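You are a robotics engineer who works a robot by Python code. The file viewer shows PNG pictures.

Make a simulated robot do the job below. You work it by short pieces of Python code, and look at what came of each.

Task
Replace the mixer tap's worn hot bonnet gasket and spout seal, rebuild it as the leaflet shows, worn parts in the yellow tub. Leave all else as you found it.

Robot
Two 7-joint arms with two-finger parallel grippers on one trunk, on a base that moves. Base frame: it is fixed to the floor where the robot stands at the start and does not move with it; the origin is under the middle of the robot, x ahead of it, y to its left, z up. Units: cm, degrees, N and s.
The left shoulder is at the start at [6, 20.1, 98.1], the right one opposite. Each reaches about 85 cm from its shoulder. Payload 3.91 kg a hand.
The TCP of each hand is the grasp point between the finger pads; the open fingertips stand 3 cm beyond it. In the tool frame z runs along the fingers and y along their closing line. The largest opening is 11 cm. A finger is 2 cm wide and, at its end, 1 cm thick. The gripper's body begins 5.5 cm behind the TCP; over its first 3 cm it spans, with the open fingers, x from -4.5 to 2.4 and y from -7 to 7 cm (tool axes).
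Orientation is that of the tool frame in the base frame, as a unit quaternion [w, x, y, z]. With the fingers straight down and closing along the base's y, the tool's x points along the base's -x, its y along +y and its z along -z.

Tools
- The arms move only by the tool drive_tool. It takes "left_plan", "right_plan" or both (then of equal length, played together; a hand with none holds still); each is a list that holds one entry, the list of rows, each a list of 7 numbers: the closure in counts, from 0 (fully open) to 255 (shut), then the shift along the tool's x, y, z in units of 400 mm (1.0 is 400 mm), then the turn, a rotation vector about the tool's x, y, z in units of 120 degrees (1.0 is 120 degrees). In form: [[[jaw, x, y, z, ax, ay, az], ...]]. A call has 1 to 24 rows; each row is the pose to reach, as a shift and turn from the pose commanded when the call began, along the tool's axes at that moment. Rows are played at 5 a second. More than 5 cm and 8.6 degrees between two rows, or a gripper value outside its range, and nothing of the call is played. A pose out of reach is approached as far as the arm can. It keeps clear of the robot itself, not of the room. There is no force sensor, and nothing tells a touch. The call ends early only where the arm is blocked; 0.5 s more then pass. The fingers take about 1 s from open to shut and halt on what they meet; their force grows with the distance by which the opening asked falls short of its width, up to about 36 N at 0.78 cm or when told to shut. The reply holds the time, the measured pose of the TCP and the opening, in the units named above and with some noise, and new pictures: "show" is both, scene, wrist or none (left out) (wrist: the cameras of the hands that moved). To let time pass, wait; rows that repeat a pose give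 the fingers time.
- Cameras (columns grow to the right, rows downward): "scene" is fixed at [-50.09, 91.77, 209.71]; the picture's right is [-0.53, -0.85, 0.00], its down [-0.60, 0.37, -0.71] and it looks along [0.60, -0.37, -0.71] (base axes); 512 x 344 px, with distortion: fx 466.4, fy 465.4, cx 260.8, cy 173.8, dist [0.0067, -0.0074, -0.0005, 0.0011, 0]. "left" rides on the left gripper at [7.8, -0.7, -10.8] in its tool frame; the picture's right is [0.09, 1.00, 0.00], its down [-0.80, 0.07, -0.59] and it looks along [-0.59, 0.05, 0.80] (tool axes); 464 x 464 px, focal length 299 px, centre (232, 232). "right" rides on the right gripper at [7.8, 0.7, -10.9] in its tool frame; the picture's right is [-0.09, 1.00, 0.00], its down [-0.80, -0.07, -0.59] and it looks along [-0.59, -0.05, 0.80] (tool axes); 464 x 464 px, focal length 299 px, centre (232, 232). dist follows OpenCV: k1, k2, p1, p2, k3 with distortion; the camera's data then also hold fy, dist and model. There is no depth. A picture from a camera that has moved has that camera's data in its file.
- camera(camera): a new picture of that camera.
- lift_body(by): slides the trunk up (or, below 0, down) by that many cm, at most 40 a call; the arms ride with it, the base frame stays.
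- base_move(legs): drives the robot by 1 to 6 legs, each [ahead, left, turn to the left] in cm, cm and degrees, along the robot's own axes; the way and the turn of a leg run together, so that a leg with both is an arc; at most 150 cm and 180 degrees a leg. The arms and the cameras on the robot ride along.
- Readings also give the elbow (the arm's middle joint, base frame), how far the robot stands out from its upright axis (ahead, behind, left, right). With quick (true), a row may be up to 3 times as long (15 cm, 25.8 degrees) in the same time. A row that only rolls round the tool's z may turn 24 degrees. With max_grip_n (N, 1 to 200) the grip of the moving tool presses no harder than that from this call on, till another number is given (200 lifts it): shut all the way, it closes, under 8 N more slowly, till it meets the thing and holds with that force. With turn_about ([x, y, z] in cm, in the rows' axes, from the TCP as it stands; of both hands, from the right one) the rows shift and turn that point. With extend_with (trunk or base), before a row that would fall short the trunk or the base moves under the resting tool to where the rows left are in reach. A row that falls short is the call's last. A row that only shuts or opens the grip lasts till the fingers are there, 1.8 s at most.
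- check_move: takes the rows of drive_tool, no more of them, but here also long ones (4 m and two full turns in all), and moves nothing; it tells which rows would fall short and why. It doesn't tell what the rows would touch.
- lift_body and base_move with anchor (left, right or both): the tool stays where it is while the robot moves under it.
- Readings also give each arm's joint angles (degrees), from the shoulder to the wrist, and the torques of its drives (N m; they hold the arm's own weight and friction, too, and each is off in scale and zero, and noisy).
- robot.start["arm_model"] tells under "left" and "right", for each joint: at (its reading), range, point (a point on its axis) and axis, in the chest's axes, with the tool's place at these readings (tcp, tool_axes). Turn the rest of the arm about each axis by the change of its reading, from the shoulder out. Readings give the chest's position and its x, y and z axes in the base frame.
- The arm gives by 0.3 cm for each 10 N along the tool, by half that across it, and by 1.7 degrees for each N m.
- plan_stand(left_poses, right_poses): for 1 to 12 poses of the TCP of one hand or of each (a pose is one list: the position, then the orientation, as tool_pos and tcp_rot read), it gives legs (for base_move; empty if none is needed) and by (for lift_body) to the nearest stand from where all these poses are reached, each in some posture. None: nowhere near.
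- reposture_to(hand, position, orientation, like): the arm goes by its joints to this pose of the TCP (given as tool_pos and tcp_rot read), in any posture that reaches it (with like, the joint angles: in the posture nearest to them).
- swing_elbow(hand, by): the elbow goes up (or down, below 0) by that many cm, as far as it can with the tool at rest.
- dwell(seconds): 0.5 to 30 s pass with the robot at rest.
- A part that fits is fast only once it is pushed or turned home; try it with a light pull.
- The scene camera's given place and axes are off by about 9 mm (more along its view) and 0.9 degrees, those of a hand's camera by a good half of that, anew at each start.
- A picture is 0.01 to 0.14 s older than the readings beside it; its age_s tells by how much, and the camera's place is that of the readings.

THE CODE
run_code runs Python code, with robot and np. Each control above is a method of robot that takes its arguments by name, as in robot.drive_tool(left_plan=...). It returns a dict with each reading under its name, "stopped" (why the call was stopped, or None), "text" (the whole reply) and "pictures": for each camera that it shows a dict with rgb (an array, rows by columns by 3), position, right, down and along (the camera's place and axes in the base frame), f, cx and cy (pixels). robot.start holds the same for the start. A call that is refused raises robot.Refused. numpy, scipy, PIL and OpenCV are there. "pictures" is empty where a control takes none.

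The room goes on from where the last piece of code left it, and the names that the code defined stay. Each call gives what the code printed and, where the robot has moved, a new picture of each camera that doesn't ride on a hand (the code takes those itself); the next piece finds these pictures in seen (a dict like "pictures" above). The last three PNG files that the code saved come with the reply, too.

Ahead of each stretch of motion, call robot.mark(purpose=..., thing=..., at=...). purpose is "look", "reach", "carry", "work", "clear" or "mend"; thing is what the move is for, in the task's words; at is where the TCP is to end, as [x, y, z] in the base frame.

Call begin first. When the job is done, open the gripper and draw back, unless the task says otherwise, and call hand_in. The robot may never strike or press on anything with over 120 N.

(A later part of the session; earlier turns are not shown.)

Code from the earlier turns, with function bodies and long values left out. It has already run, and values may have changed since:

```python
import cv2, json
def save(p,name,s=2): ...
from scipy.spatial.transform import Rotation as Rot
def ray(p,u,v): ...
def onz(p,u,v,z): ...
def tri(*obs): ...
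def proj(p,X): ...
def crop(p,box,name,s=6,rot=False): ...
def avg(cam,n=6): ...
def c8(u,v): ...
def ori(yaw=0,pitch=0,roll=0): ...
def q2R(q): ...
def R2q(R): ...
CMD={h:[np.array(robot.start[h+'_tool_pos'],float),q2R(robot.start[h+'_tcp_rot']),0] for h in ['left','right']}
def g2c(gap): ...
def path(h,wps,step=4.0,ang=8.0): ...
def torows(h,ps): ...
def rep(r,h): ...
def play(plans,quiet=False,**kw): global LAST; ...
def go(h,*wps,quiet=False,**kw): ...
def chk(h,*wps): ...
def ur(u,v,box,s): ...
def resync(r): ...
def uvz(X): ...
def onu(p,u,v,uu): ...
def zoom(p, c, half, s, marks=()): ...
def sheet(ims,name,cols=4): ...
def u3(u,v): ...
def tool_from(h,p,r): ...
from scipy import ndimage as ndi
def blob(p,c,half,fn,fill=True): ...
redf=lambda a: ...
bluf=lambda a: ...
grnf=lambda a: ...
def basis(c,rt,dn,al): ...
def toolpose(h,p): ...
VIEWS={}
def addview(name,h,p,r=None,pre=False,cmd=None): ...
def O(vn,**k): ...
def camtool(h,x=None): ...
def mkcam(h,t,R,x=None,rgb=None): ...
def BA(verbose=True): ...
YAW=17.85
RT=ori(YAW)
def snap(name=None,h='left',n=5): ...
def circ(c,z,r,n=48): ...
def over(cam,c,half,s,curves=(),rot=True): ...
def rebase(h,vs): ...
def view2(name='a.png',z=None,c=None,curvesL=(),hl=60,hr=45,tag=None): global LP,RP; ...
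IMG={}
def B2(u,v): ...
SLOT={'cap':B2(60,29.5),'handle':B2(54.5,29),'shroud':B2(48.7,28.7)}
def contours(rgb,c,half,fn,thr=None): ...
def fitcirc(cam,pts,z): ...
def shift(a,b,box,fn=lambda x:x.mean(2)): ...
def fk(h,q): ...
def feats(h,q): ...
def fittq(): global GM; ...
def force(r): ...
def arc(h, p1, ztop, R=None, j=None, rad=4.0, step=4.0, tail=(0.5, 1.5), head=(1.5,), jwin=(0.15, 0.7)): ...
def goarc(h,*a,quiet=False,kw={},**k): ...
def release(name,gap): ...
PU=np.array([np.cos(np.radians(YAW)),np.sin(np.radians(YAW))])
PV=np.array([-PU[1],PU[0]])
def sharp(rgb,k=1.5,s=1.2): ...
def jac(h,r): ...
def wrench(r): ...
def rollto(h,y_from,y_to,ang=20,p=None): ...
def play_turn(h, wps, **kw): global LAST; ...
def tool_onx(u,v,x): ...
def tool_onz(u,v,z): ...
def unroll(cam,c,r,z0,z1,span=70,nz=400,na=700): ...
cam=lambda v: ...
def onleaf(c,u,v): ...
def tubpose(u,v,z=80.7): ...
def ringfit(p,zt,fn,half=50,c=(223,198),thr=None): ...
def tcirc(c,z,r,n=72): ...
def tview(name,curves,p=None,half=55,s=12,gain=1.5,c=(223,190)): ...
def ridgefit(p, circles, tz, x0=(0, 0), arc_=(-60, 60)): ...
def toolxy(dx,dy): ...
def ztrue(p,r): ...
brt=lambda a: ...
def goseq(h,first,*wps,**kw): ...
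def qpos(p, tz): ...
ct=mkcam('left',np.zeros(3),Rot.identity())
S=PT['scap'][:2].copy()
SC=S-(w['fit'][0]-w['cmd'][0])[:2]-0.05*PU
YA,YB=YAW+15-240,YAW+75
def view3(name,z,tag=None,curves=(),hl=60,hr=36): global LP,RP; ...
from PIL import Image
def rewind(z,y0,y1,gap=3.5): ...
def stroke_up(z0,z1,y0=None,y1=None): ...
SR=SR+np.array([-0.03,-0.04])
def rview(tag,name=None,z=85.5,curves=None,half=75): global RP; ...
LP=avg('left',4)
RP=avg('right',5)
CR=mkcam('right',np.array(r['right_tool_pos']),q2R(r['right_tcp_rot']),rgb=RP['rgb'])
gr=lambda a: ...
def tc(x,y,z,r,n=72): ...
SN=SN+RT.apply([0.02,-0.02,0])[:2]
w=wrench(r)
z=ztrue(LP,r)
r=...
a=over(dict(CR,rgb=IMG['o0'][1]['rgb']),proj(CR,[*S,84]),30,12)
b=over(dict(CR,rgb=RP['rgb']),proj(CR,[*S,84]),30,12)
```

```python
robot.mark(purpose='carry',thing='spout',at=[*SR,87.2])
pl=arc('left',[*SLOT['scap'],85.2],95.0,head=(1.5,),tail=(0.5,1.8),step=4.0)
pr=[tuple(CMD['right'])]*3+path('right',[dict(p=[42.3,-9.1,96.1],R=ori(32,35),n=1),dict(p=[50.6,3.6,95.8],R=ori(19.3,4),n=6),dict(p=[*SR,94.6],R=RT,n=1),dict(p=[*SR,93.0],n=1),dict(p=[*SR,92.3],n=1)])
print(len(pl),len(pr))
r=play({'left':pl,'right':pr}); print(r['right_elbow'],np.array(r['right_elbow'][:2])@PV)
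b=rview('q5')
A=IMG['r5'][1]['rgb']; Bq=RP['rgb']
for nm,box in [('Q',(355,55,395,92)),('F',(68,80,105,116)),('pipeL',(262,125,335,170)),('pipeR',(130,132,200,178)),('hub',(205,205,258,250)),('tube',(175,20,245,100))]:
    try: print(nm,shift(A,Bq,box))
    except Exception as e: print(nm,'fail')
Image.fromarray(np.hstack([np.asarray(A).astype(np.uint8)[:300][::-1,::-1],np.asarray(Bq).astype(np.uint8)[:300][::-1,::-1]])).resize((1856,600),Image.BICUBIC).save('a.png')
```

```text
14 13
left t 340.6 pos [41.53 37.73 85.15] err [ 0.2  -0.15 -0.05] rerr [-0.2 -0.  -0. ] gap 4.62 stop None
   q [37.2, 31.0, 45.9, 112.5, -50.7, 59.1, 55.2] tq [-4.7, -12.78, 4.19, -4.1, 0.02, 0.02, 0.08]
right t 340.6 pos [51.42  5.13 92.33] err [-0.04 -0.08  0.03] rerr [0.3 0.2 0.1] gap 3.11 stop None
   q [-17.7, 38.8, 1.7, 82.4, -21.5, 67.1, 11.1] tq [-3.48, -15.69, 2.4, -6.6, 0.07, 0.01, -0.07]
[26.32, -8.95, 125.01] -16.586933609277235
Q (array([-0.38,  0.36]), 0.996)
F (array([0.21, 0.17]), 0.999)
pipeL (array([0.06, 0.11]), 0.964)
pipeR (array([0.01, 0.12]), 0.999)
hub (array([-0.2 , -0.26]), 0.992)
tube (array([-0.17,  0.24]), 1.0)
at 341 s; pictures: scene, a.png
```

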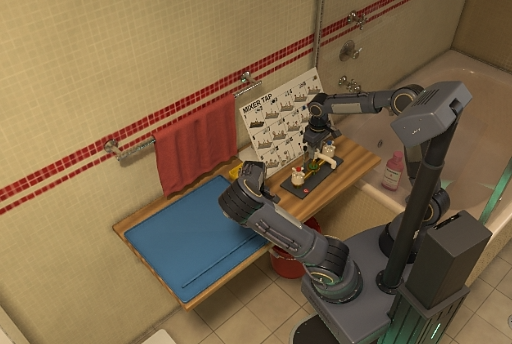

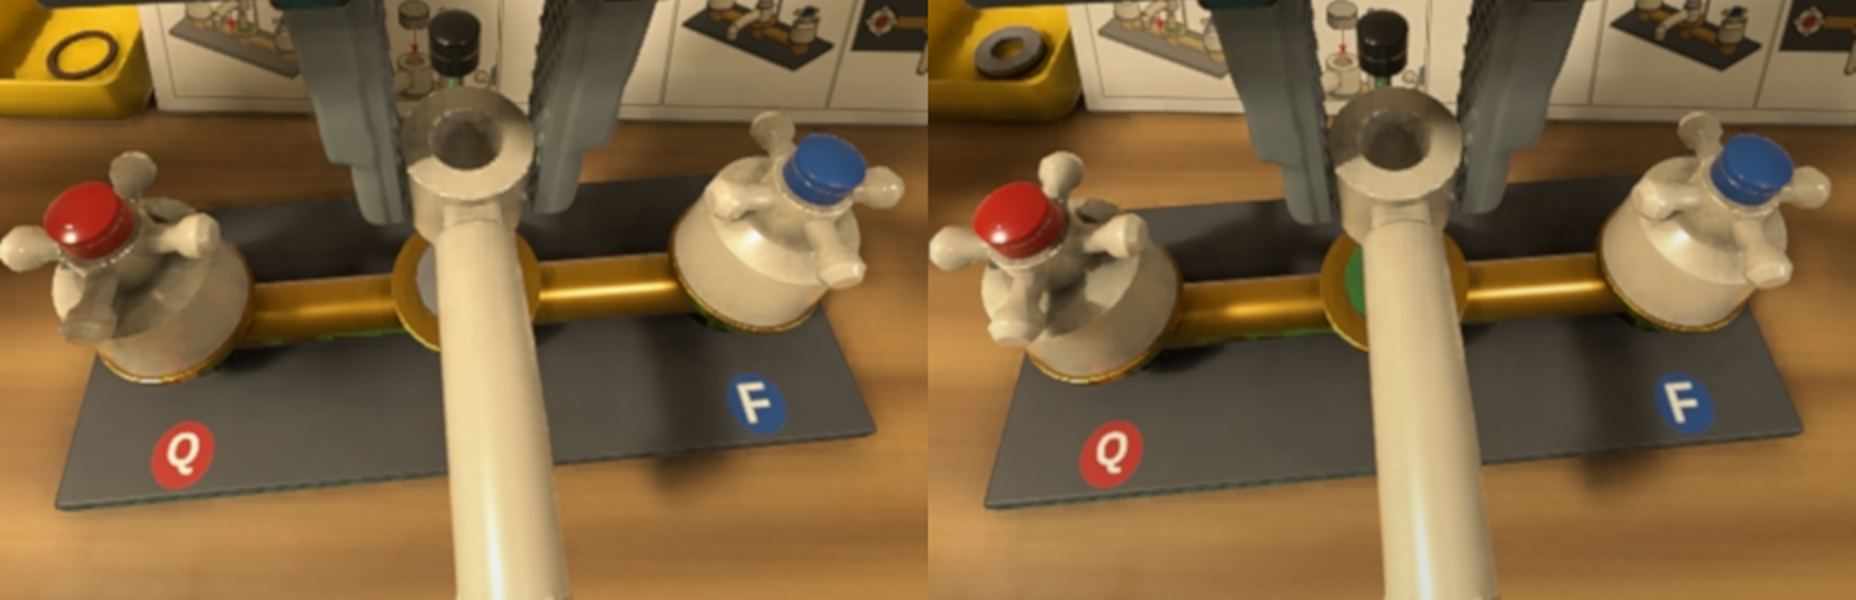

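```python
ctr=mkcam('right',np.zeros(3),Rot.identity())
def ridgeR(p,tz,z=83.2,rr=2.5):
    # flange outline (brass against dark plate) and rim line, left and right arcs only
    a_=np.asarray(p['rgb']).astype(np.float32); g=a_[...,0]-a_[...,2]; g=cv2.GaussianBlur(g,(0,0),0.7)
    a=np.radians(np.r_[np.linspace(35,62,25),np.linspace(-72,-55,15),np.linspace(105,125,15),np.linspace(-125,-108,15)]); best=(-1e9,)
    def val(dx,dy,r_):
        X=np.c_[dx+r_*np.cos(a),dy+r_*np.sin(a),np.full(len(a),tz-z)]-ctr['position']; zz=X@ctr['along']
        return ndi.map_coordinates(g,[232+299.4*(X@ctr['down'])/zz-.5,232+299.4*(X@ctr['right'])/zz-.5],order=1)
    for dx in np.arange(-0.4,0.41,0.02):
        for dy in np.arange(-0.4,0.41,0.02):
            s=(val(dx,dy,2.5)-val(dx,dy,2.64)).mean()
            if s>best[0]: best=(round(float(s),1),round(dx,2),round(dy,2))
    return best
r=go('right',dict(p=[*SR,91.4],n=1),dict(p=[*SR,90.4],n=2)); b=rview('q4')
for tag in ['r0','r1','r2','r3','r4','r5','q5','q4']:
    _,p,cm,L=IMG[tag]; print(tag,L['right_tool_pos'],ridgeR(p,cm[0][2]+0.05))
A=IMG['r4'][1]['rgb']; Bq=RP['rgb']
for nm,box in [('Q',(365,55,410,98)),('F',(55,85,95,125)),('pipeL',(262,135,335,180)),('pipeR',(130,142,200,190))]:
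    try: print(nm,shift(A,Bq,box))
    except Exception as e: print(nm,'fail')
Image.fromarray(np.hstack([np.asarray(A).astype(np.uint8)[:300][::-1,::-1],np.asarray(Bq).astype(np.uint8)[:300][::-1,::-1]])).resize((1856,600),Image.BICUBIC).save('a.png')
```

```text
right t 341.5 pos [51.56  5.1  90.45] err [ 0.1  -0.11  0.05] rerr [0.3 0.2 0.1] gap 3.11 stop None
   q [-17.2, 40.2, 1.4, 83.6, -21.9, 64.4, 11.3] tq [-3.58, -15.09, 2.69, -6.71, 0.04, -0.02, -0.02]
r0 [51.58, 5.15, 92.11] (35.2, np.float64(0.02), np.float64(-0.02))
r1 [51.51, 5.16, 87.32] (24.8, np.float64(0.1), np.float64(-0.06))
r2 [51.52, 5.04, 87.39] (17.7, np.float64(0.24), np.float64(-0.18))
r3 [51.64, 5.08, 88.61] (18.5, np.float64(0.1), np.float64(-0.04))
r4 [51.7, 5.21, 90.44] (38.9, np.float64(0.14), np.float64(-0.14))
r5 [51.6, 5.01, 92.42] (37.3, np.float64(0.04), np.float64(-0.06))
q5 [51.42, 5.13, 92.33] (35.0, np.float64(0.04), np.float64(-0.06))
q4 [51.56, 5.1, 90.45] (37.3, np.float64(0.12), np.float64(-0.04))
Q (array([1.39, 0.49]), 0.996)
F (array([1.95, 0.43]), 0.995)
pipeL (array([1.82, 0.23]), 0.965)
pipeR (array([1.36, 0.33]), 0.997)
at 342 s; pictures: scene, a.png
```

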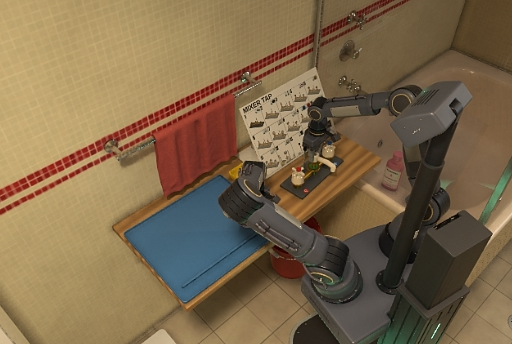

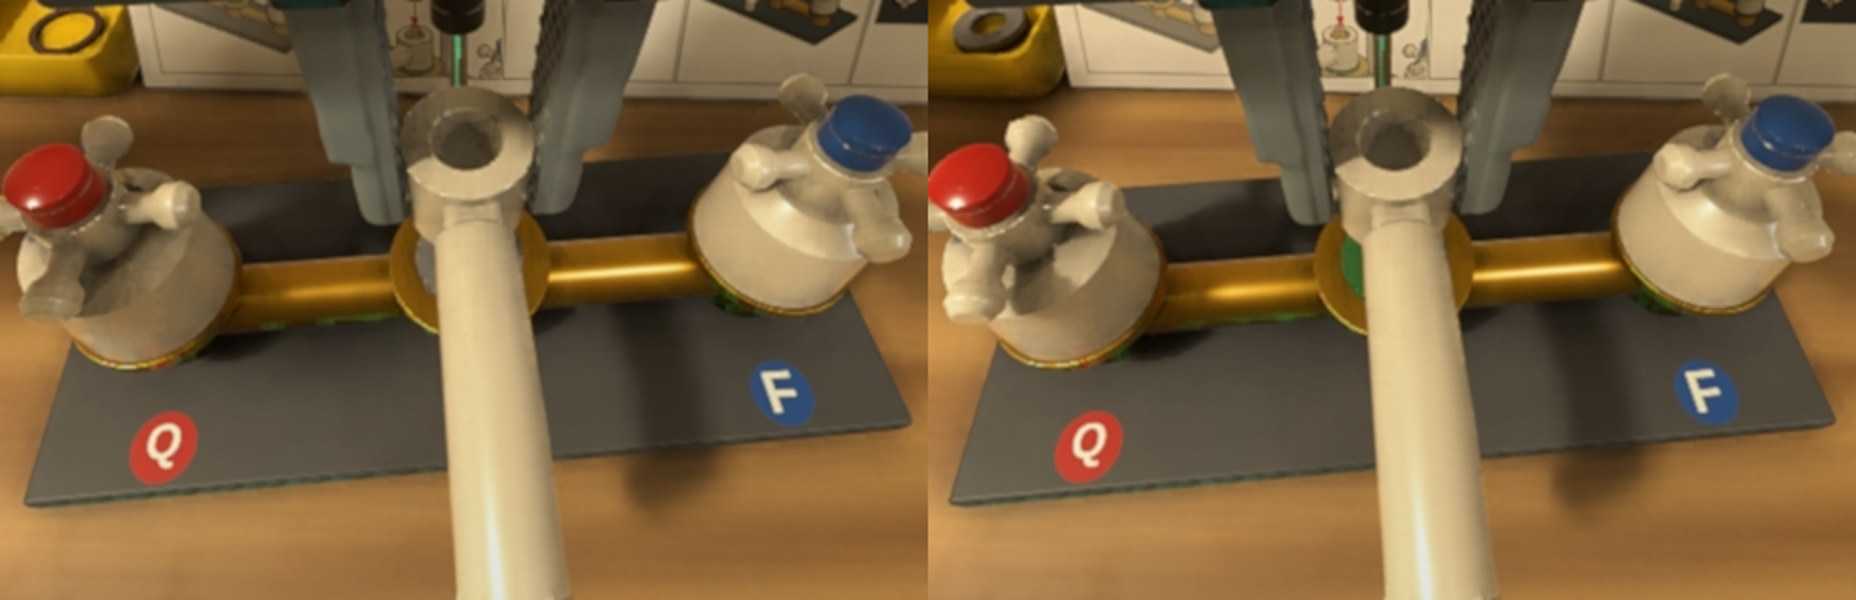

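```python
for tag in ['r1','r2','r3','r4','r5','q5','q4']:
    _,p,cm,L=IMG[tag]
    try:
        t=toolpose('right',p); print(tag,np.round(t[0],2),((t[0][:2]-S)@np.c_[PU,PV]).round(2),np.round(t[1],2) if not hasattr(t[1],'as_rotvec') else (t[1]*RT.inv()).as_rotvec(degrees=True).round(2))
    except Exception as e: print(tag,'fail',e)
ims=[]
for tag,x,y in [('r2',0.12,-0.08),('r3',0.12,-0.06),('q4',0.12,-0.04)]:
    _,p,cm,L=IMG[tag]; q=dict(ctr,rgb=p['rgb']); tz=cm[0][2]+0.05
    ims.append(over(q,(230,200),62,5,[tc(0.1,-0.05,0.8,1.6),tc(0.1,-0.05,0.8,0.82),tc(x,y,tz-83.2,2.55),tc(x,y,tz-87.65,0.38,24)]))
sheet(ims,'a.png',3)
```

```text
r1 [51.58  5.04 87.35] [ 0.02 -0.07] [-0.    0.24  0.34]
r2 [51.68  5.09 87.31] [ 0.13 -0.06] [ 0.3   0.1  -0.01]
r3 [51.56  5.03 88.54] [ 0.   -0.08] [0.18 0.24 0.01]
r4 [51.6   5.25 90.38] [0.1  0.12] [0.19 0.05 0.11]
r5 [51.53  5.03 92.22] [-0.03 -0.07] [0.14 0.08 0.  ]
q5 [51.58  5.13 92.39] [0.05 0.01] [0.24 0.2  0.06]
q4 [51.54  5.12 90.56] [0.01 0.02] [0.23 0.11 0.18]
at 342 s; pictures: a.png
```

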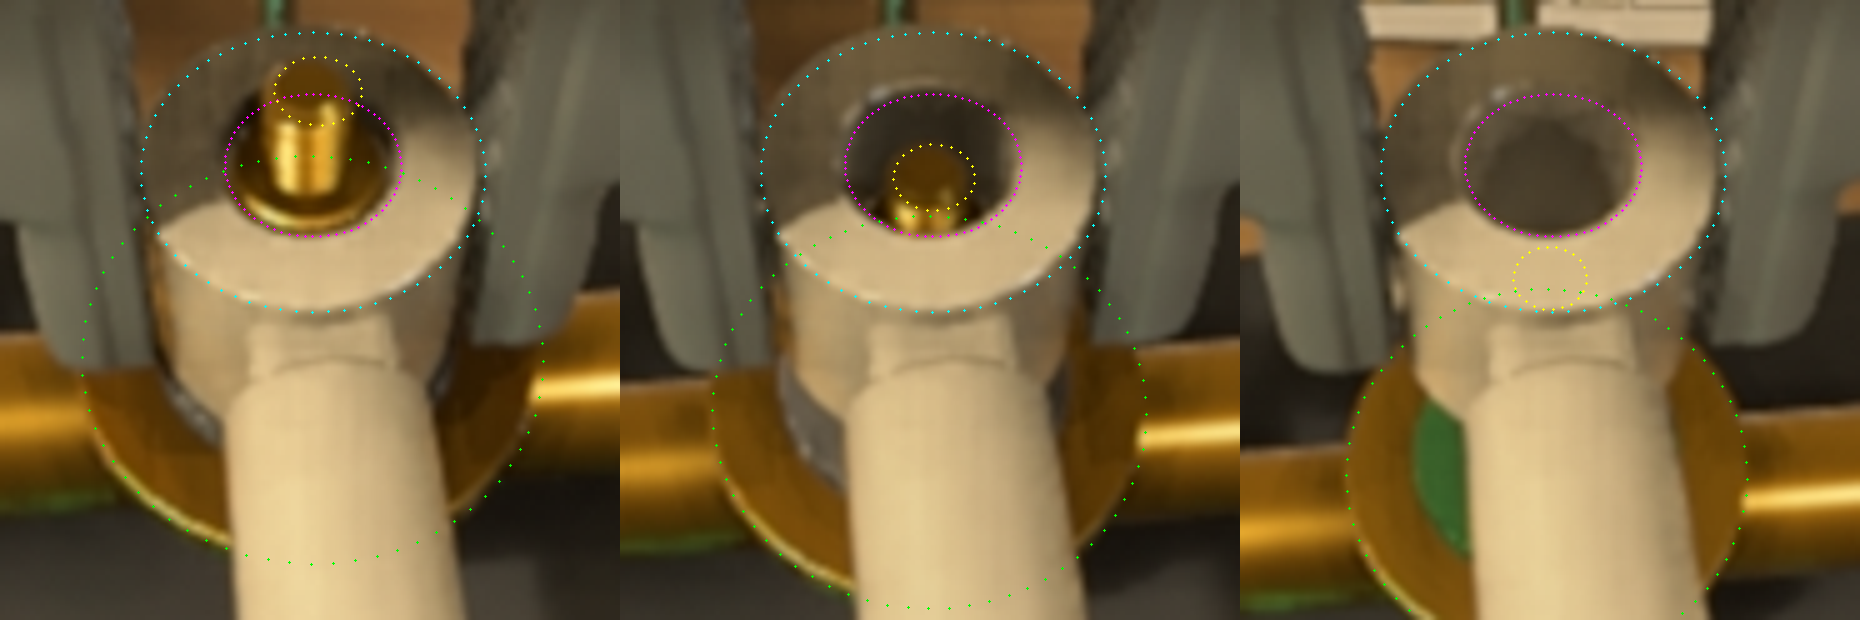

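```python
SR2=SR+RT.apply([0.02,-0.02,0])[:2]
r=go('right',dict(p=[*SR2,89.55],n=3)); a=rview('q3')
if r['right_tool_pos'][2]-89.55<0.22 and abs(r['right_joint torques'][1]+15.4)<1.8:
    r=go('right',dict(p=[*SR2,87.8],n=3),dict(p=[*SR2,87.35],n=2)); b=rview('q2'); sheet([a,b],'a.png',2)
else: a.save('a.png')
```

```text
right t 342.4 pos [51.62  5.15 89.54] err [ 0.17 -0.04 -0.01] rerr [0.2 0.1 0.1] gap 3.11 stop None
   q [-16.9, 40.9, 1.2, 84.2, -22.1, 63.1, 11.5] tq [-3.94, -15.39, 2.62, -6.44, 0.11, 0.02, 0.05]
right t 343.8 pos [51.56  5.03 87.42] err [ 0.11 -0.16  0.07] rerr [0.2 0.1 0.1] gap 3.11 stop None
   q [-16.4, 42.5, 0.7, 85.7, -22.6, 59.7, 11.9] tq [-3.72, -14.45, 2.44, -5.11, 0.27, 0.36, 0.03]
at 344 s; pictures: scene, a.png
```

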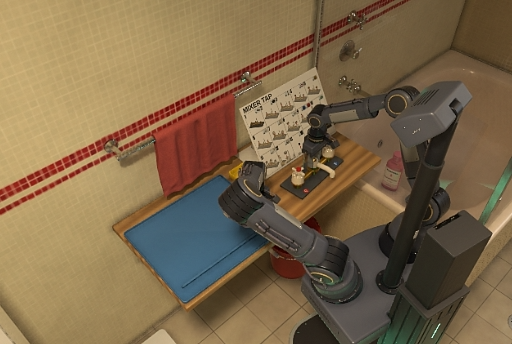

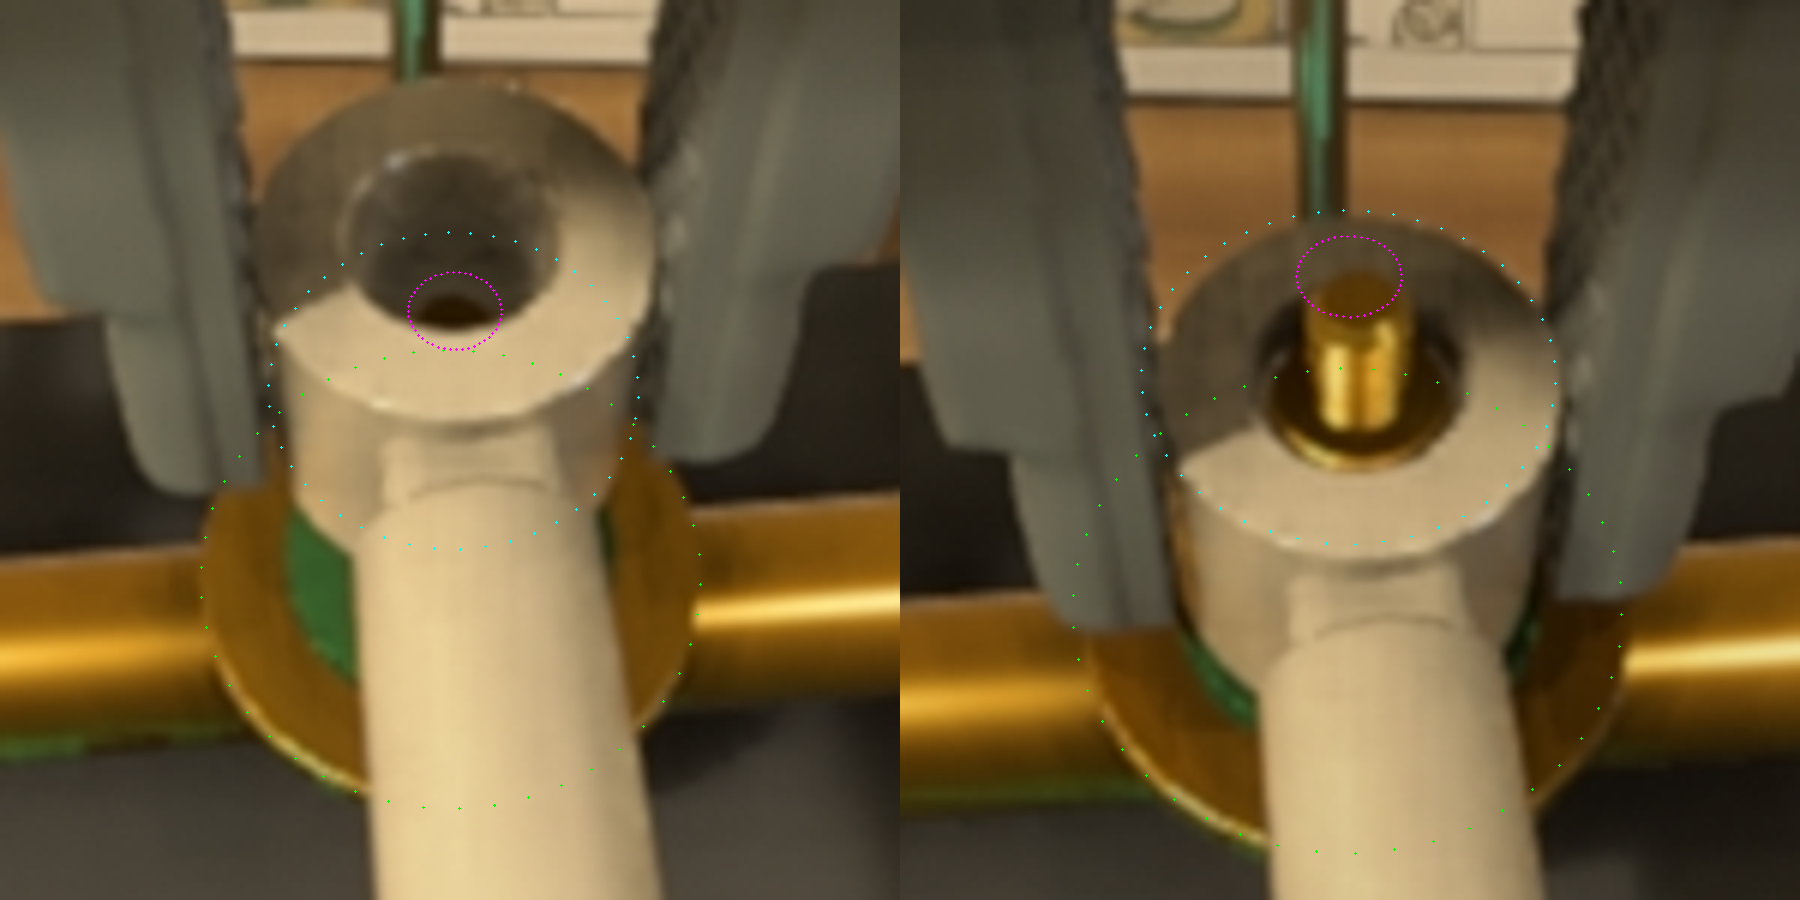

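```python
robot.mark(purpose='work',thing='spout',at=[*SR2,87.05])
r=go('right',dict(p=[*SR2,87.03],n=2)); a=rview('q1')
A=IMG['r2'][1]['rgb']; Bq=RP['rgb']
for nm,box in [('stud',(222,212,240,245)),('hubfront',(205,190,255,210)),('tube',(175,20,245,100)),('F',(30,90,75,135))]:
    try: print(nm,shift(A,Bq,box))
    except Exception as e: print(nm,'fail')
sheet([over(dict(ctr,rgb=A),(230,200),62,7),over(dict(ctr,rgb=Bq),(230,200),62,7)],'a.png',2)
```

```text
right t 344.5 pos [51.49  5.01 87.3 ] err [ 0.04 -0.18  0.27] rerr [0.2 0.1 0.1] gap 3.11 stop None
   q [-16.4, 42.7, 0.7, 85.7, -22.7, 59.6, 11.9] tq [-3.58, -12.54, 2.41, -4.27, 0.37, 0.33, 0.0]
stud (array([-0.19, -0.03]), 0.995)
hubfront (array([-0.12, -0.21]), 0.993)
tube (array([-0.18,  0.14]), 1.0)
F (array([ 0.27, -0.27]), 0.997)
at 345 s; pictures: scene, a.png
```

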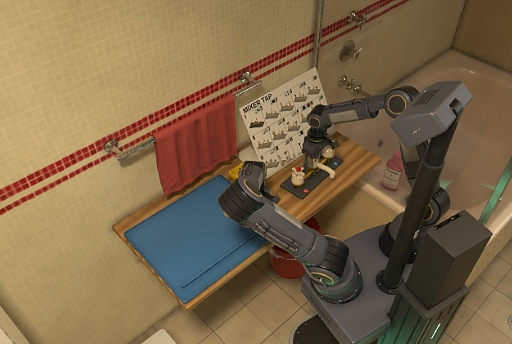

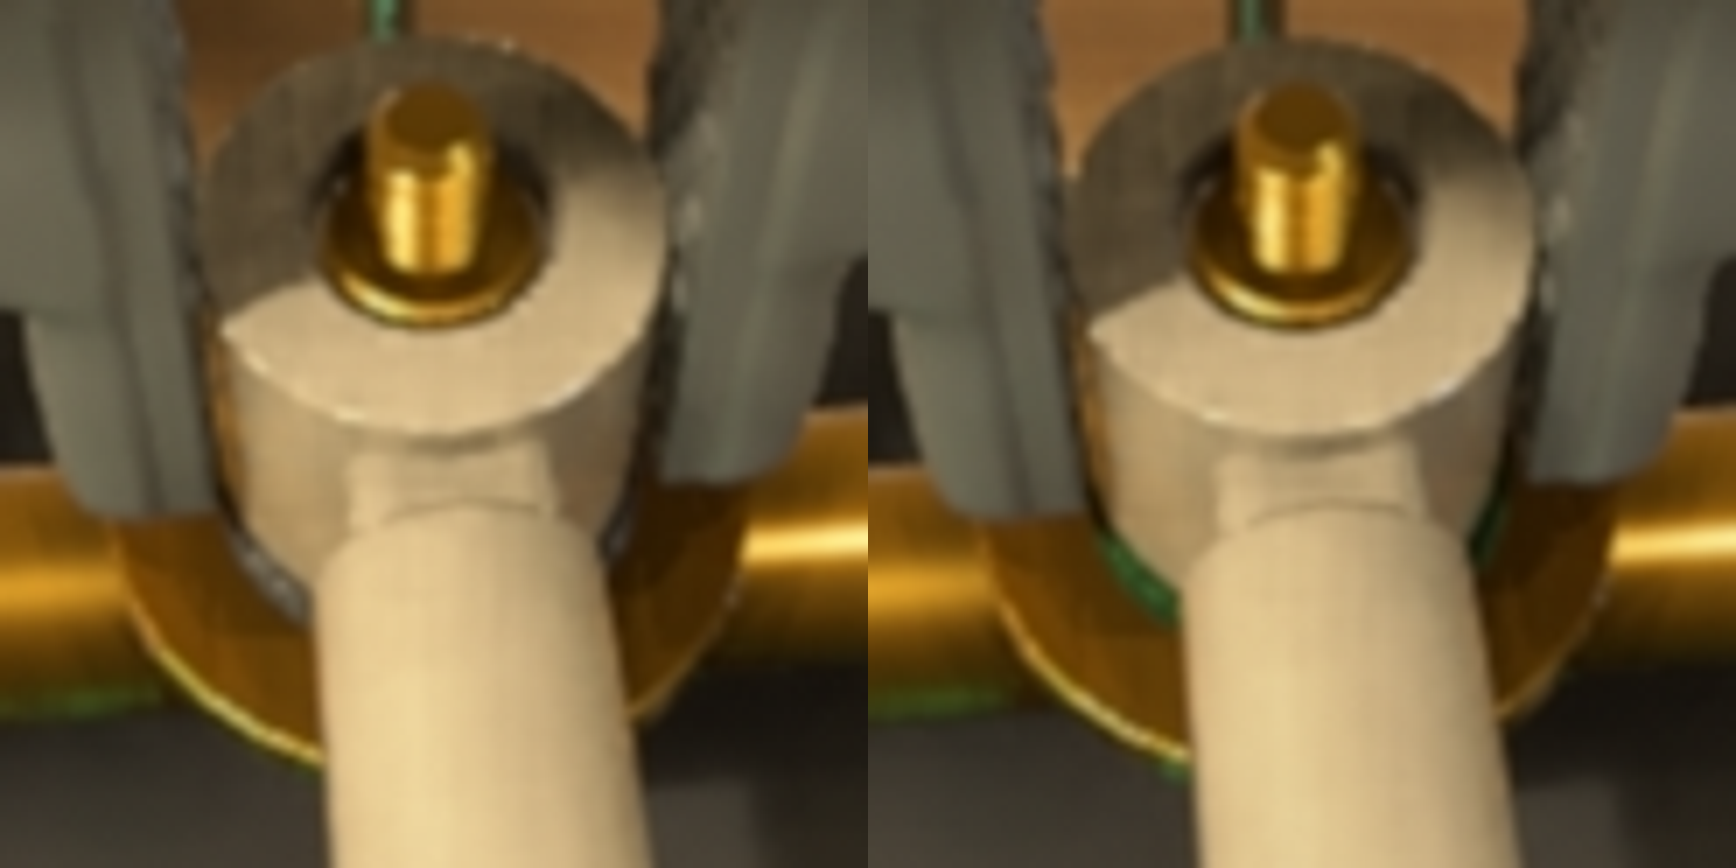

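```python
robot.mark(purpose='clear',thing='spout',at=[40,-10,97])
r=go('right',dict(p=[*SR2,87.25],j=g2c(4.8),n=1,jnow=True),dict(n=1),dict(p=[*SR2,88.8],n=1),dict(p=[*SR2,92.0],n=1),dict(p=[50.7,4.2,95.0],R=ori(20.5,3.5),n=1),dict(p=[47.5,0.0,96.5],R=ori(29,14),j=g2c(6),n=2),dict(p=[40,-10,97],R=ori(50,40),j=0,n=5))
print(r['right_elbow'],np.array(r['right_elbow'][:2])@PV)
RP=avg('right',5); CR=VIEWS['R5']['cam']
print('cam shift vs before',shift(IMG['s1'][1]['rgb'],RP['rgb'],(150,70,200,110)),'nozzle',shift(IMG['s1'][1]['rgb'],RP['rgb'],(270,105,315,160)),shift(IMG['s8'][1]['rgb'],RP['rgb'],(270,105,315,160)))
sheet([over(dict(CR,rgb=IMG['s8'][1]['rgb']),(260,155),60,7),over(dict(CR,rgb=RP['rgb']),(260,155),60,7)],'a.png',2)
LP=avg('left',4); crop(LP,(150,100,300,250),'b.png',5,rot=True)
```

```text
right t 347.4 pos [ 39.99 -10.21  97.04] err [-0.01 -0.21  0.04] rerr [ 0.  -0.1 -0.2] gap 11.0 stop None
   q [19.2, -0.9, 0.9, 119.9, 27.7, 44.0, -90.1] tq [-1.59, -6.96, 2.31, -6.31, 0.5, -0.03, 0.06]
[5.54, -17.28, 129.98] -18.146334338475185
cam shift vs before (array([-0.09,  0.36]), 0.996) nozzle (array([-1.58, -1.74]), 0.968) (array([-0.47,  0.13]), 0.994)
at 347 s; pictures: scene, a.png, b.png
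```

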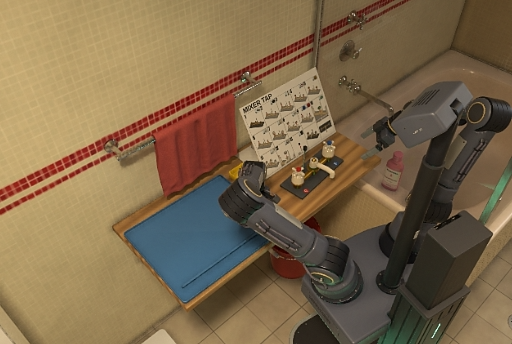

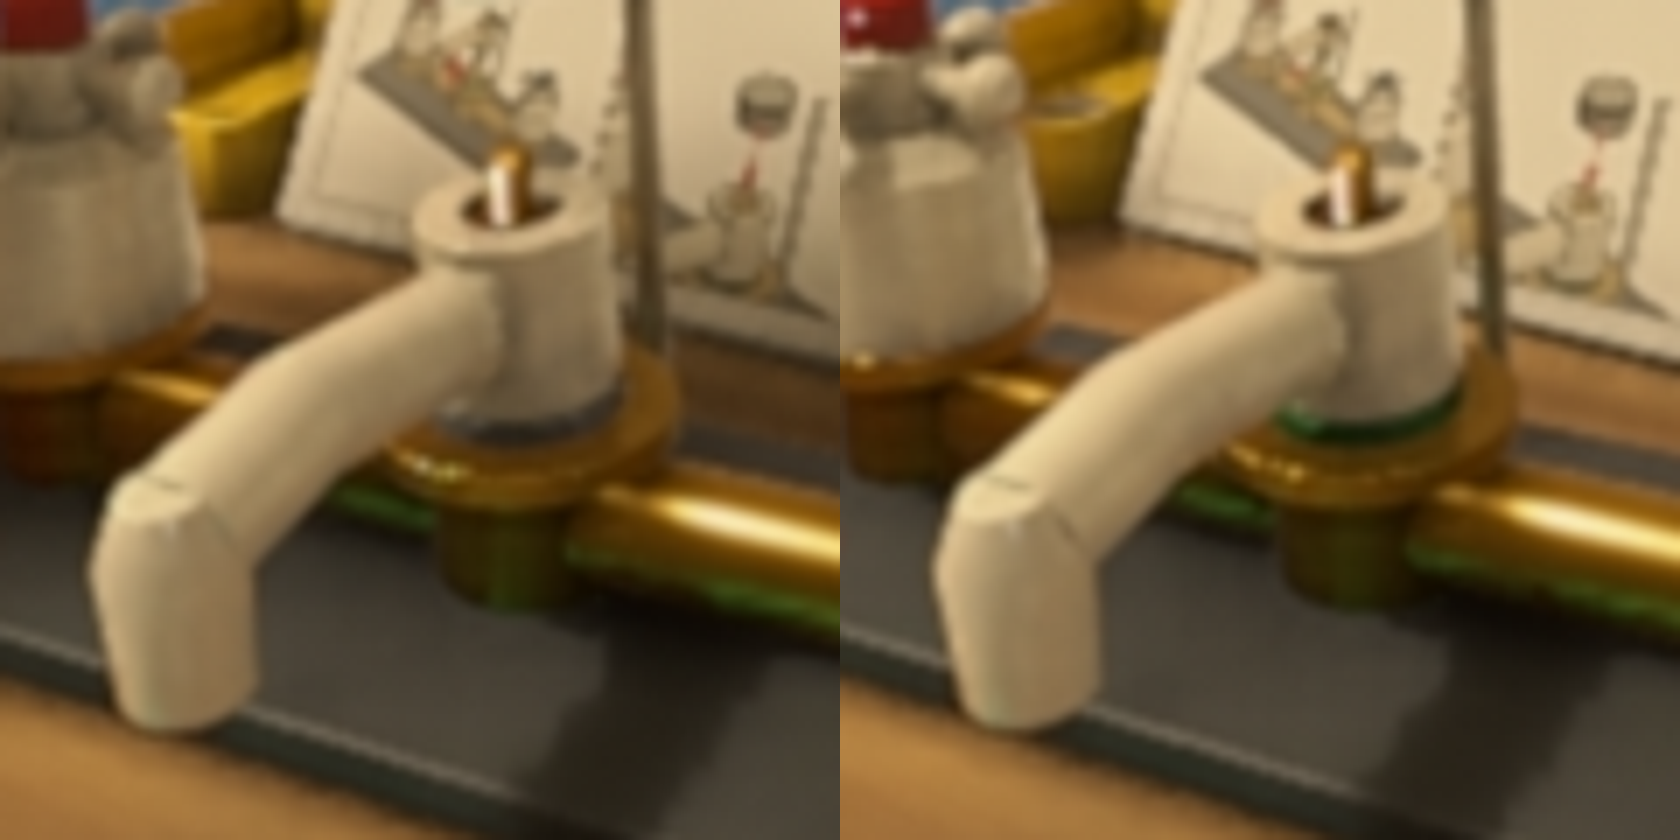

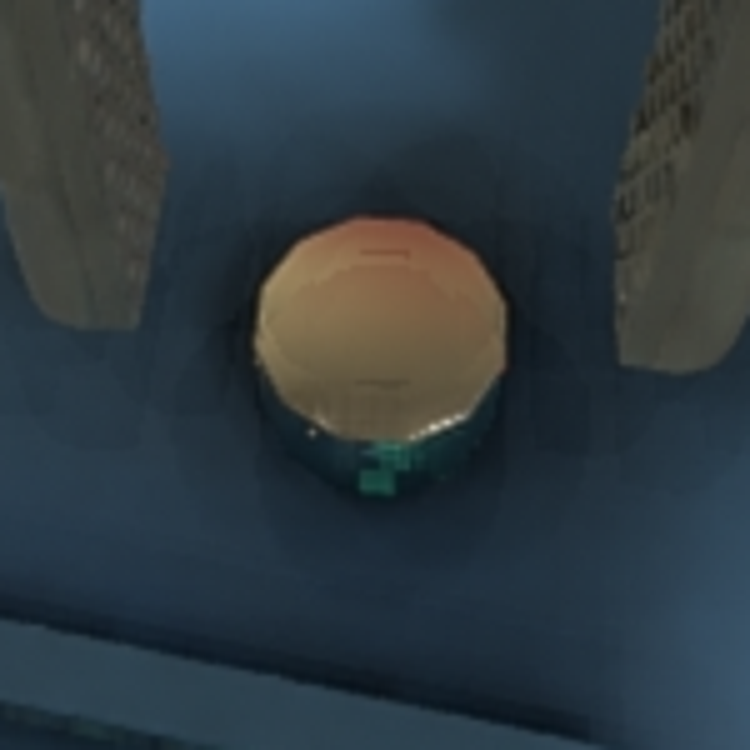

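```python
robot.mark(purpose='reach',thing='spout cap',at=[*SLOT['scap'],82.83])
r=go('left',dict(p=[*SLOT['scap'],83.5],n=1),dict(p=[*SLOT['scap'],82.86],n=1)); print(wrench(r))
p=avg('left',4); sh=shift(IMG['scap_put'][0]['rgb'],p['rgb'],(190,168,255,240)); print(sh)
if np.abs(sh[0]).max()<2.2:
    r=go('left',dict(j=255,n=1,jnow=True),max_grip_n=200); print(wrench(r))
    p=avg('left',4); print(shift(IMG['scap_down'][0]['rgb'],p['rgb'],(196,170,250,236)))
sheet([over(dict(ct,rgb=IMG['scap_down'][0]['rgb']),(223,200),50,8),over(dict(ct,rgb=p['rgb']),(223,200),50,8)],'a.png',2)
```

```text
left t 348.2 pos [41.44 37.8  82.88] err [ 0.11 -0.08  0.02] rerr [-0.1 -0.  -0. ] gap 4.62 stop None
   q [37.1, 34.5, 44.5, 113.1, -54.9, 56.9, 57.9] tq [-4.46, -13.23, 4.26, -3.59, 0.01, -0.06, 0.05]
('F(u,v,z) on hand', array([-0.2, -0.1,  0. ]), 't7', np.float64(-0.04))
(array([ 0.95, -1.69]), 0.987)
left t 349.4 pos [41.54 37.7  82.92] err [ 0.21 -0.18  0.06] rerr [-0.1  0.1  0.1] gap 2.7 stop None
   q [37.0, 34.6, 44.4, 112.8, -54.7, 57.2, 57.8] tq [-4.94, -13.14, 4.5, -3.78, 0.02, 0.03, 0.09]
('F(u,v,z) on hand', array([ 0. , -0.2, -1.3]), 't7', np.float64(-0.0))
(array([ 0.02, -0.78]), 0.978)
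at 349 s; pictures: scene, a.png
```

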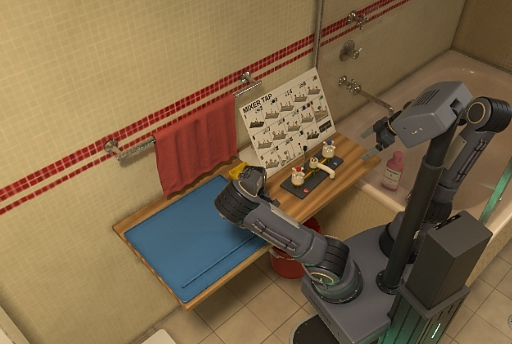

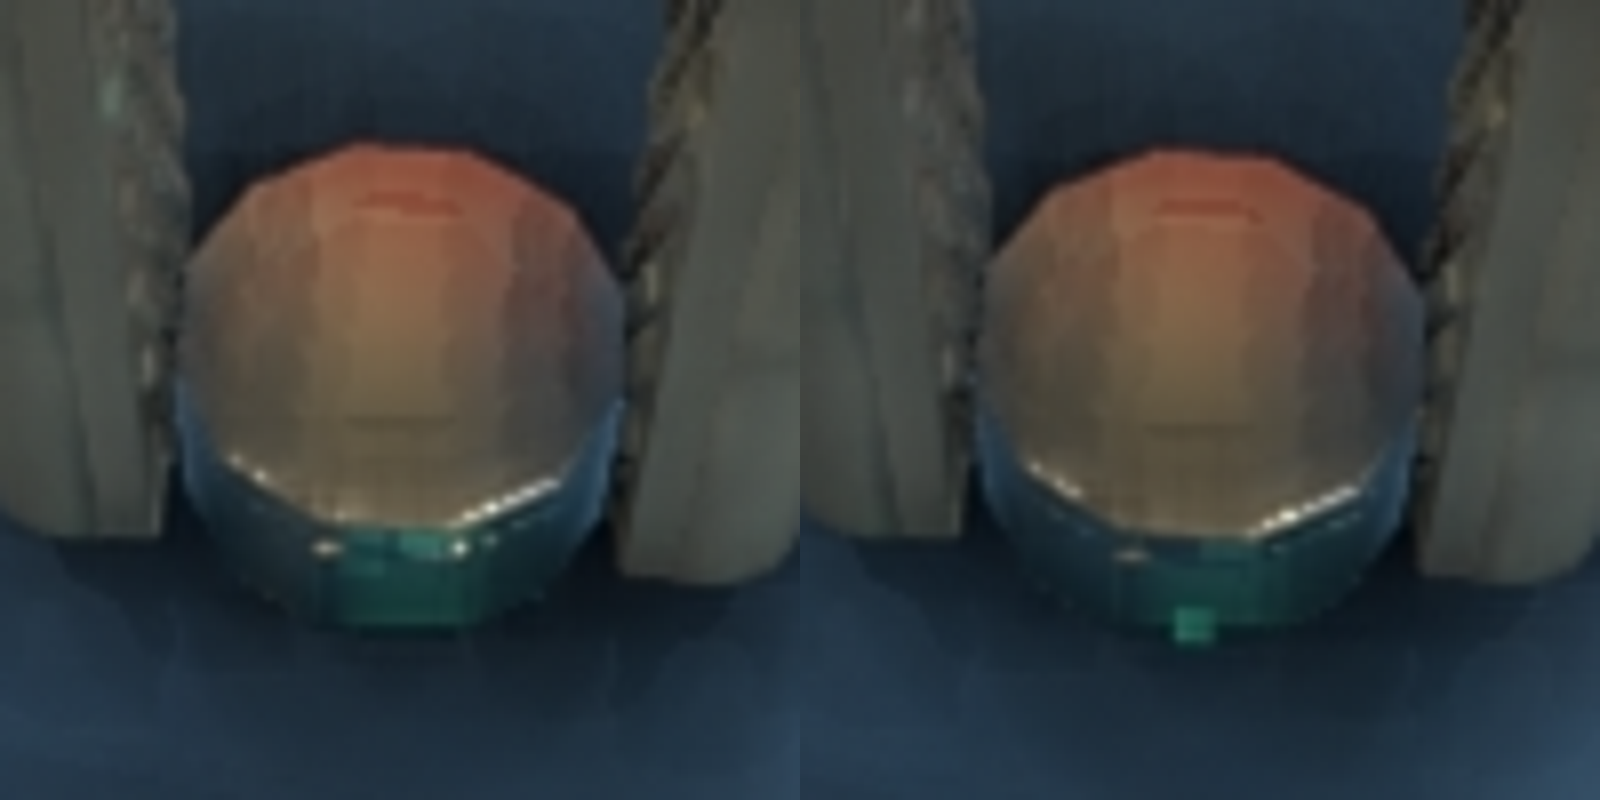

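```python
robot.mark(purpose='carry',thing='spout cap',at=[*SC,90.4])
r=goarc('left',[*SC,91.4],95.0,head=(1.5,),tail=(0.5,1.8),step=3.8); print(wrench(r))
view3('a.png',87.5,'c0',curves=[(88.1,1.37),(86.6,1.6)])
def ridge2(p,tz):
    g=p['rgb'].astype(np.float32).mean(2); g=cv2.GaussianBlur(g,(0,0),0.7)-cv2.GaussianBlur(g,(0,0),2.0); g=np.clip(g,-10,25)
    a=np.radians(np.r_[np.linspace(38,80,40),np.linspace(-80,-38,40)]); best=(-1e9,)
    for dx in np.arange(-0.35,0.351,0.0125):
        for dy in np.arange(-0.35,0.351,0.0125):
            X=np.c_[dx+2.5*np.cos(a),dy+2.5*np.sin(a),np.full(80,tz-83.2)]-ct['position']; zz=X@ct['along']
            sc=ndi.map_coordinates(g,[232+299.4*(X@ct['down'])/zz-.5,232+299.4*(X@ct['right'])/zz-.5],order=1).mean()
            if sc>best[0]: best=(round(float(sc),1),round(float(dx),3),round(float(dy),3))
    return best
for tag in ['o4','n2','n4','s7','s8','c0']:
    p,_,cm,L=IMG[tag]; z=ztrue(p,L); print(tag,z,L['left_tool_pos'],ridge2(p,z))
print(shift(IMG['s7'][0]['rgb'],LP['rgb'],(200,190,246,232)))
```

```text
left t 353.6 pos [51.62  5.14 91.52] err [0.2  0.01 0.12] rerr [-0.   0.1  0.1] gap 2.7 stop None
   q [-15.5, 63.8, 43.1, 62.2, -52.4, 84.9, 76.6] tq [-6.68, -18.74, 5.08, -4.38, 0.09, -0.03, 0.14]
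('F(u,v,z) on hand', array([ 0.2,  0.1, -0.9]), 't7', np.float64(0.05))
o4 88.95 [51.51, 5.1, 88.91] (13.3, 0.075, -0.012)
n2 89.0 [51.36, 5.09, 88.95] (13.0, -0.1, -0.012)
n4 90.98 [51.46, 5.08, 90.97] (13.8, -0.062, -0.025)
s7 90.66 [51.38, 4.98, 90.64] (11.4, -0.012, 0.0)
s8 94.05 [51.51, 4.93, 94.02] (11.6, -0.05, 0.075)
c0 91.47 [51.62, 5.14, 91.52] (11.7, 0.063, 0.0)
(array([ 0.25, -0.63]), 0.977)
at 354 s; pictures: scene, a.png
```

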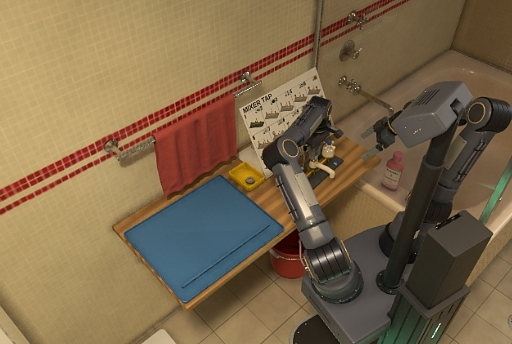

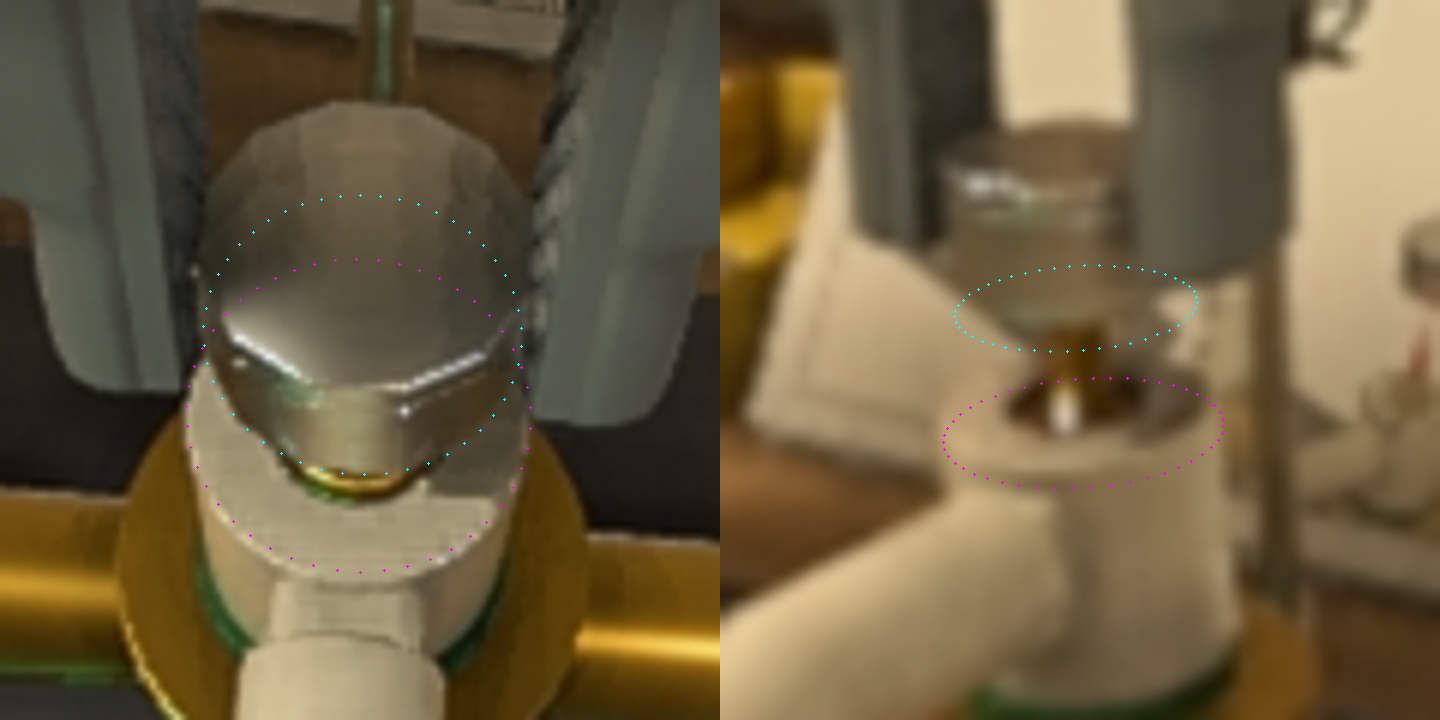

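```python
SK=SC+RT.apply([0.04,0.0,0])[:2]
r=go('left',dict(p=[*SK,90.9],n=1),dict(p=[*SK,90.5],n=2)); w=wrench(r); print(w)
if w[1][2]<2.5:
    r=go('left',dict(p=[*SK,90.25],n=1)); print(wrench(r))
view3('a.png',87.5,'c1',curves=[(88.55,1.37),(86.7,1.6)]); z=ztrue(LP,r); print(z,ridge2(LP,z),shift(IMG['c0'][0]['rgb'],LP['rgb'],(200,190,246,232)))
```

```text
left t 354.6 pos [51.59  4.94 90.47] err [ 0.2  -0.18 -0.03] rerr [-0.   0.1  0.1] gap 2.7 stop None
   q [-15.1, 64.3, 42.6, 63.1, -52.6, 83.7, 77.0] tq [-7.28, -17.61, 4.97, -5.09, -0.01, -0.07, 0.08]
('F(u,v,z) on hand', array([-0.2,  0.5, -0.5]), 't7', np.float64(-0.01))
left t 355.1 pos [51.41  5.08 90.39] err [ 0.02 -0.04  0.14] rerr [-0.1 -0.   0.1] gap 2.74 stop None
   q [-15.0, 64.3, 42.5, 63.4, -52.7, 83.2, 77.2] tq [-7.03, -17.61, 4.93, -3.61, 0.37, 0.37, 0.13]
('F(u,v,z) on hand', array([ 1.8, -1.2,  0.3]), 't7', np.float64(0.04))
90.44 (10.9, 0.025, 0.013) (array([-0.13, -0.12]), 0.979)
at 355 s; pictures: scene, a.png
```

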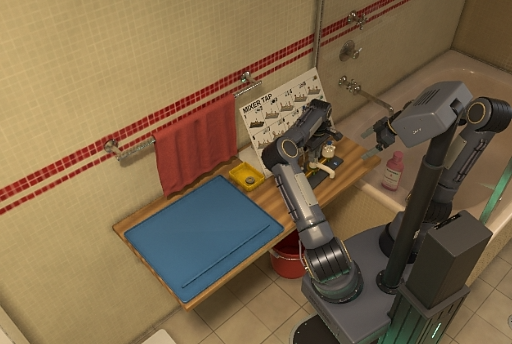

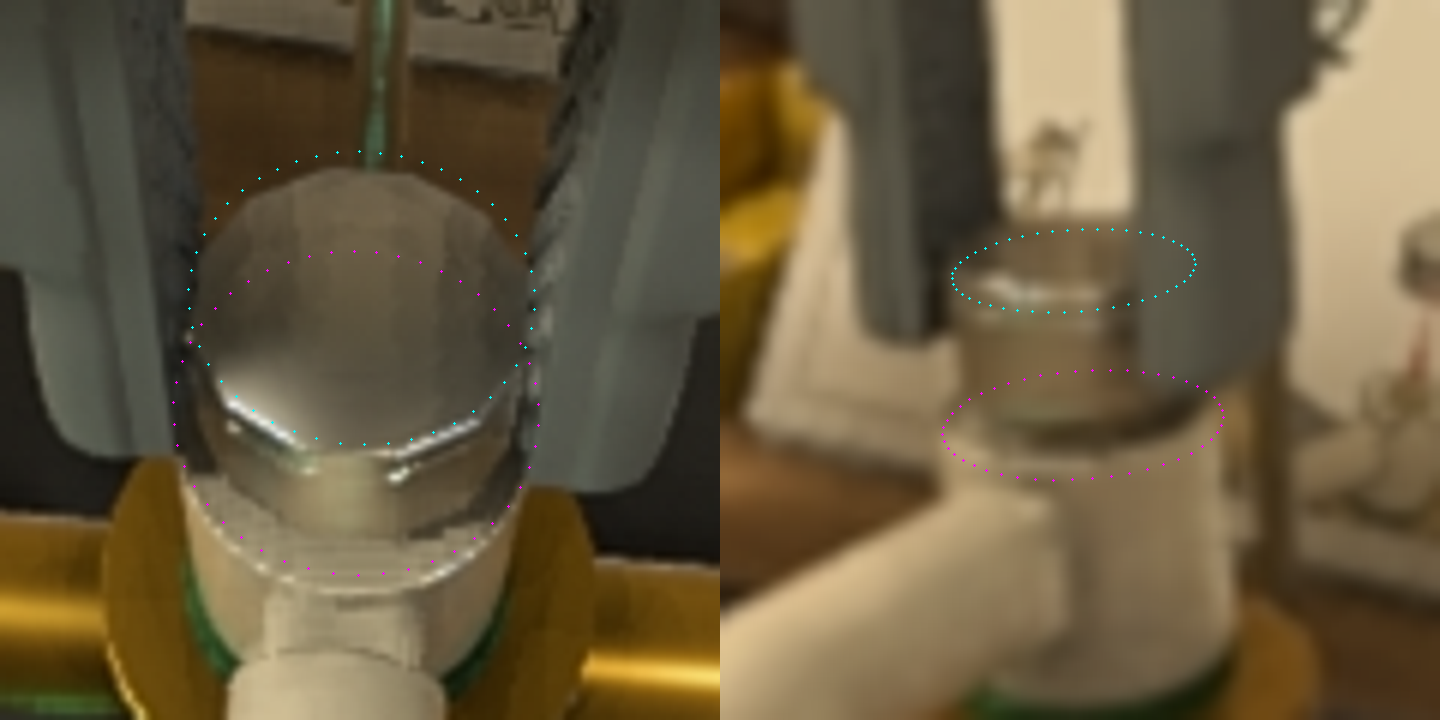

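```python
robot.mark(purpose='work',thing='spout cap',at=[*SC,90.05])
r=play_turn('left',rollto('left',YAW,YAW-30,ang=15,p=[*SK,90.17])); print(wrench(r))
r=play_turn('left',rollto('left',YAW-30,YA,ang=20,p=[*SC,90.07])); print(wrench(r))
view3('a.png',87.5,'c2',curves=[(88.45,1.37),(86.7,1.6)]); print(ztrue(LP,r), 'nozzle',shift(IMG['s8'][1]['rgb'],RP['rgb'],(270,105,315,160)))
```

```text
left t 356.0 pos [51.41  5.06 90.38] err [ 0.02 -0.06  0.21] rerr [-0.1 -0.2 -0.1] gap 2.74 stop None
   q [-13.4, 65.7, 46.9, 63.3, -56.4, 85.1, 48.4] tq [-6.5, -15.46, 4.64, -3.19, 0.35, 0.5, 0.06]
('F(u,v,z) on hand', array([ 1.9, -1.6,  3. ]), 't7', np.float64(-0.03))
left t 358.4 pos [51.57  5.11 90.36] err [ 0.15 -0.02  0.29] rerr [-0.1  0.   0.4] gap 2.74 stop None
   q [-7.5, 74.4, 66.2, 63.3, -73.4, 95.0, -141.6] tq [-7.24, -16.04, 4.95, -2.5, 0.0, -0.14, 0.02]
('F(u,v,z) on hand', array([-0.2,  0.9,  3.4]), 't7', np.float64(-0.07))
90.39 nozzle (array([-0.24,  1.55]), 0.989)
at 358 s; pictures: scene, a.png
```

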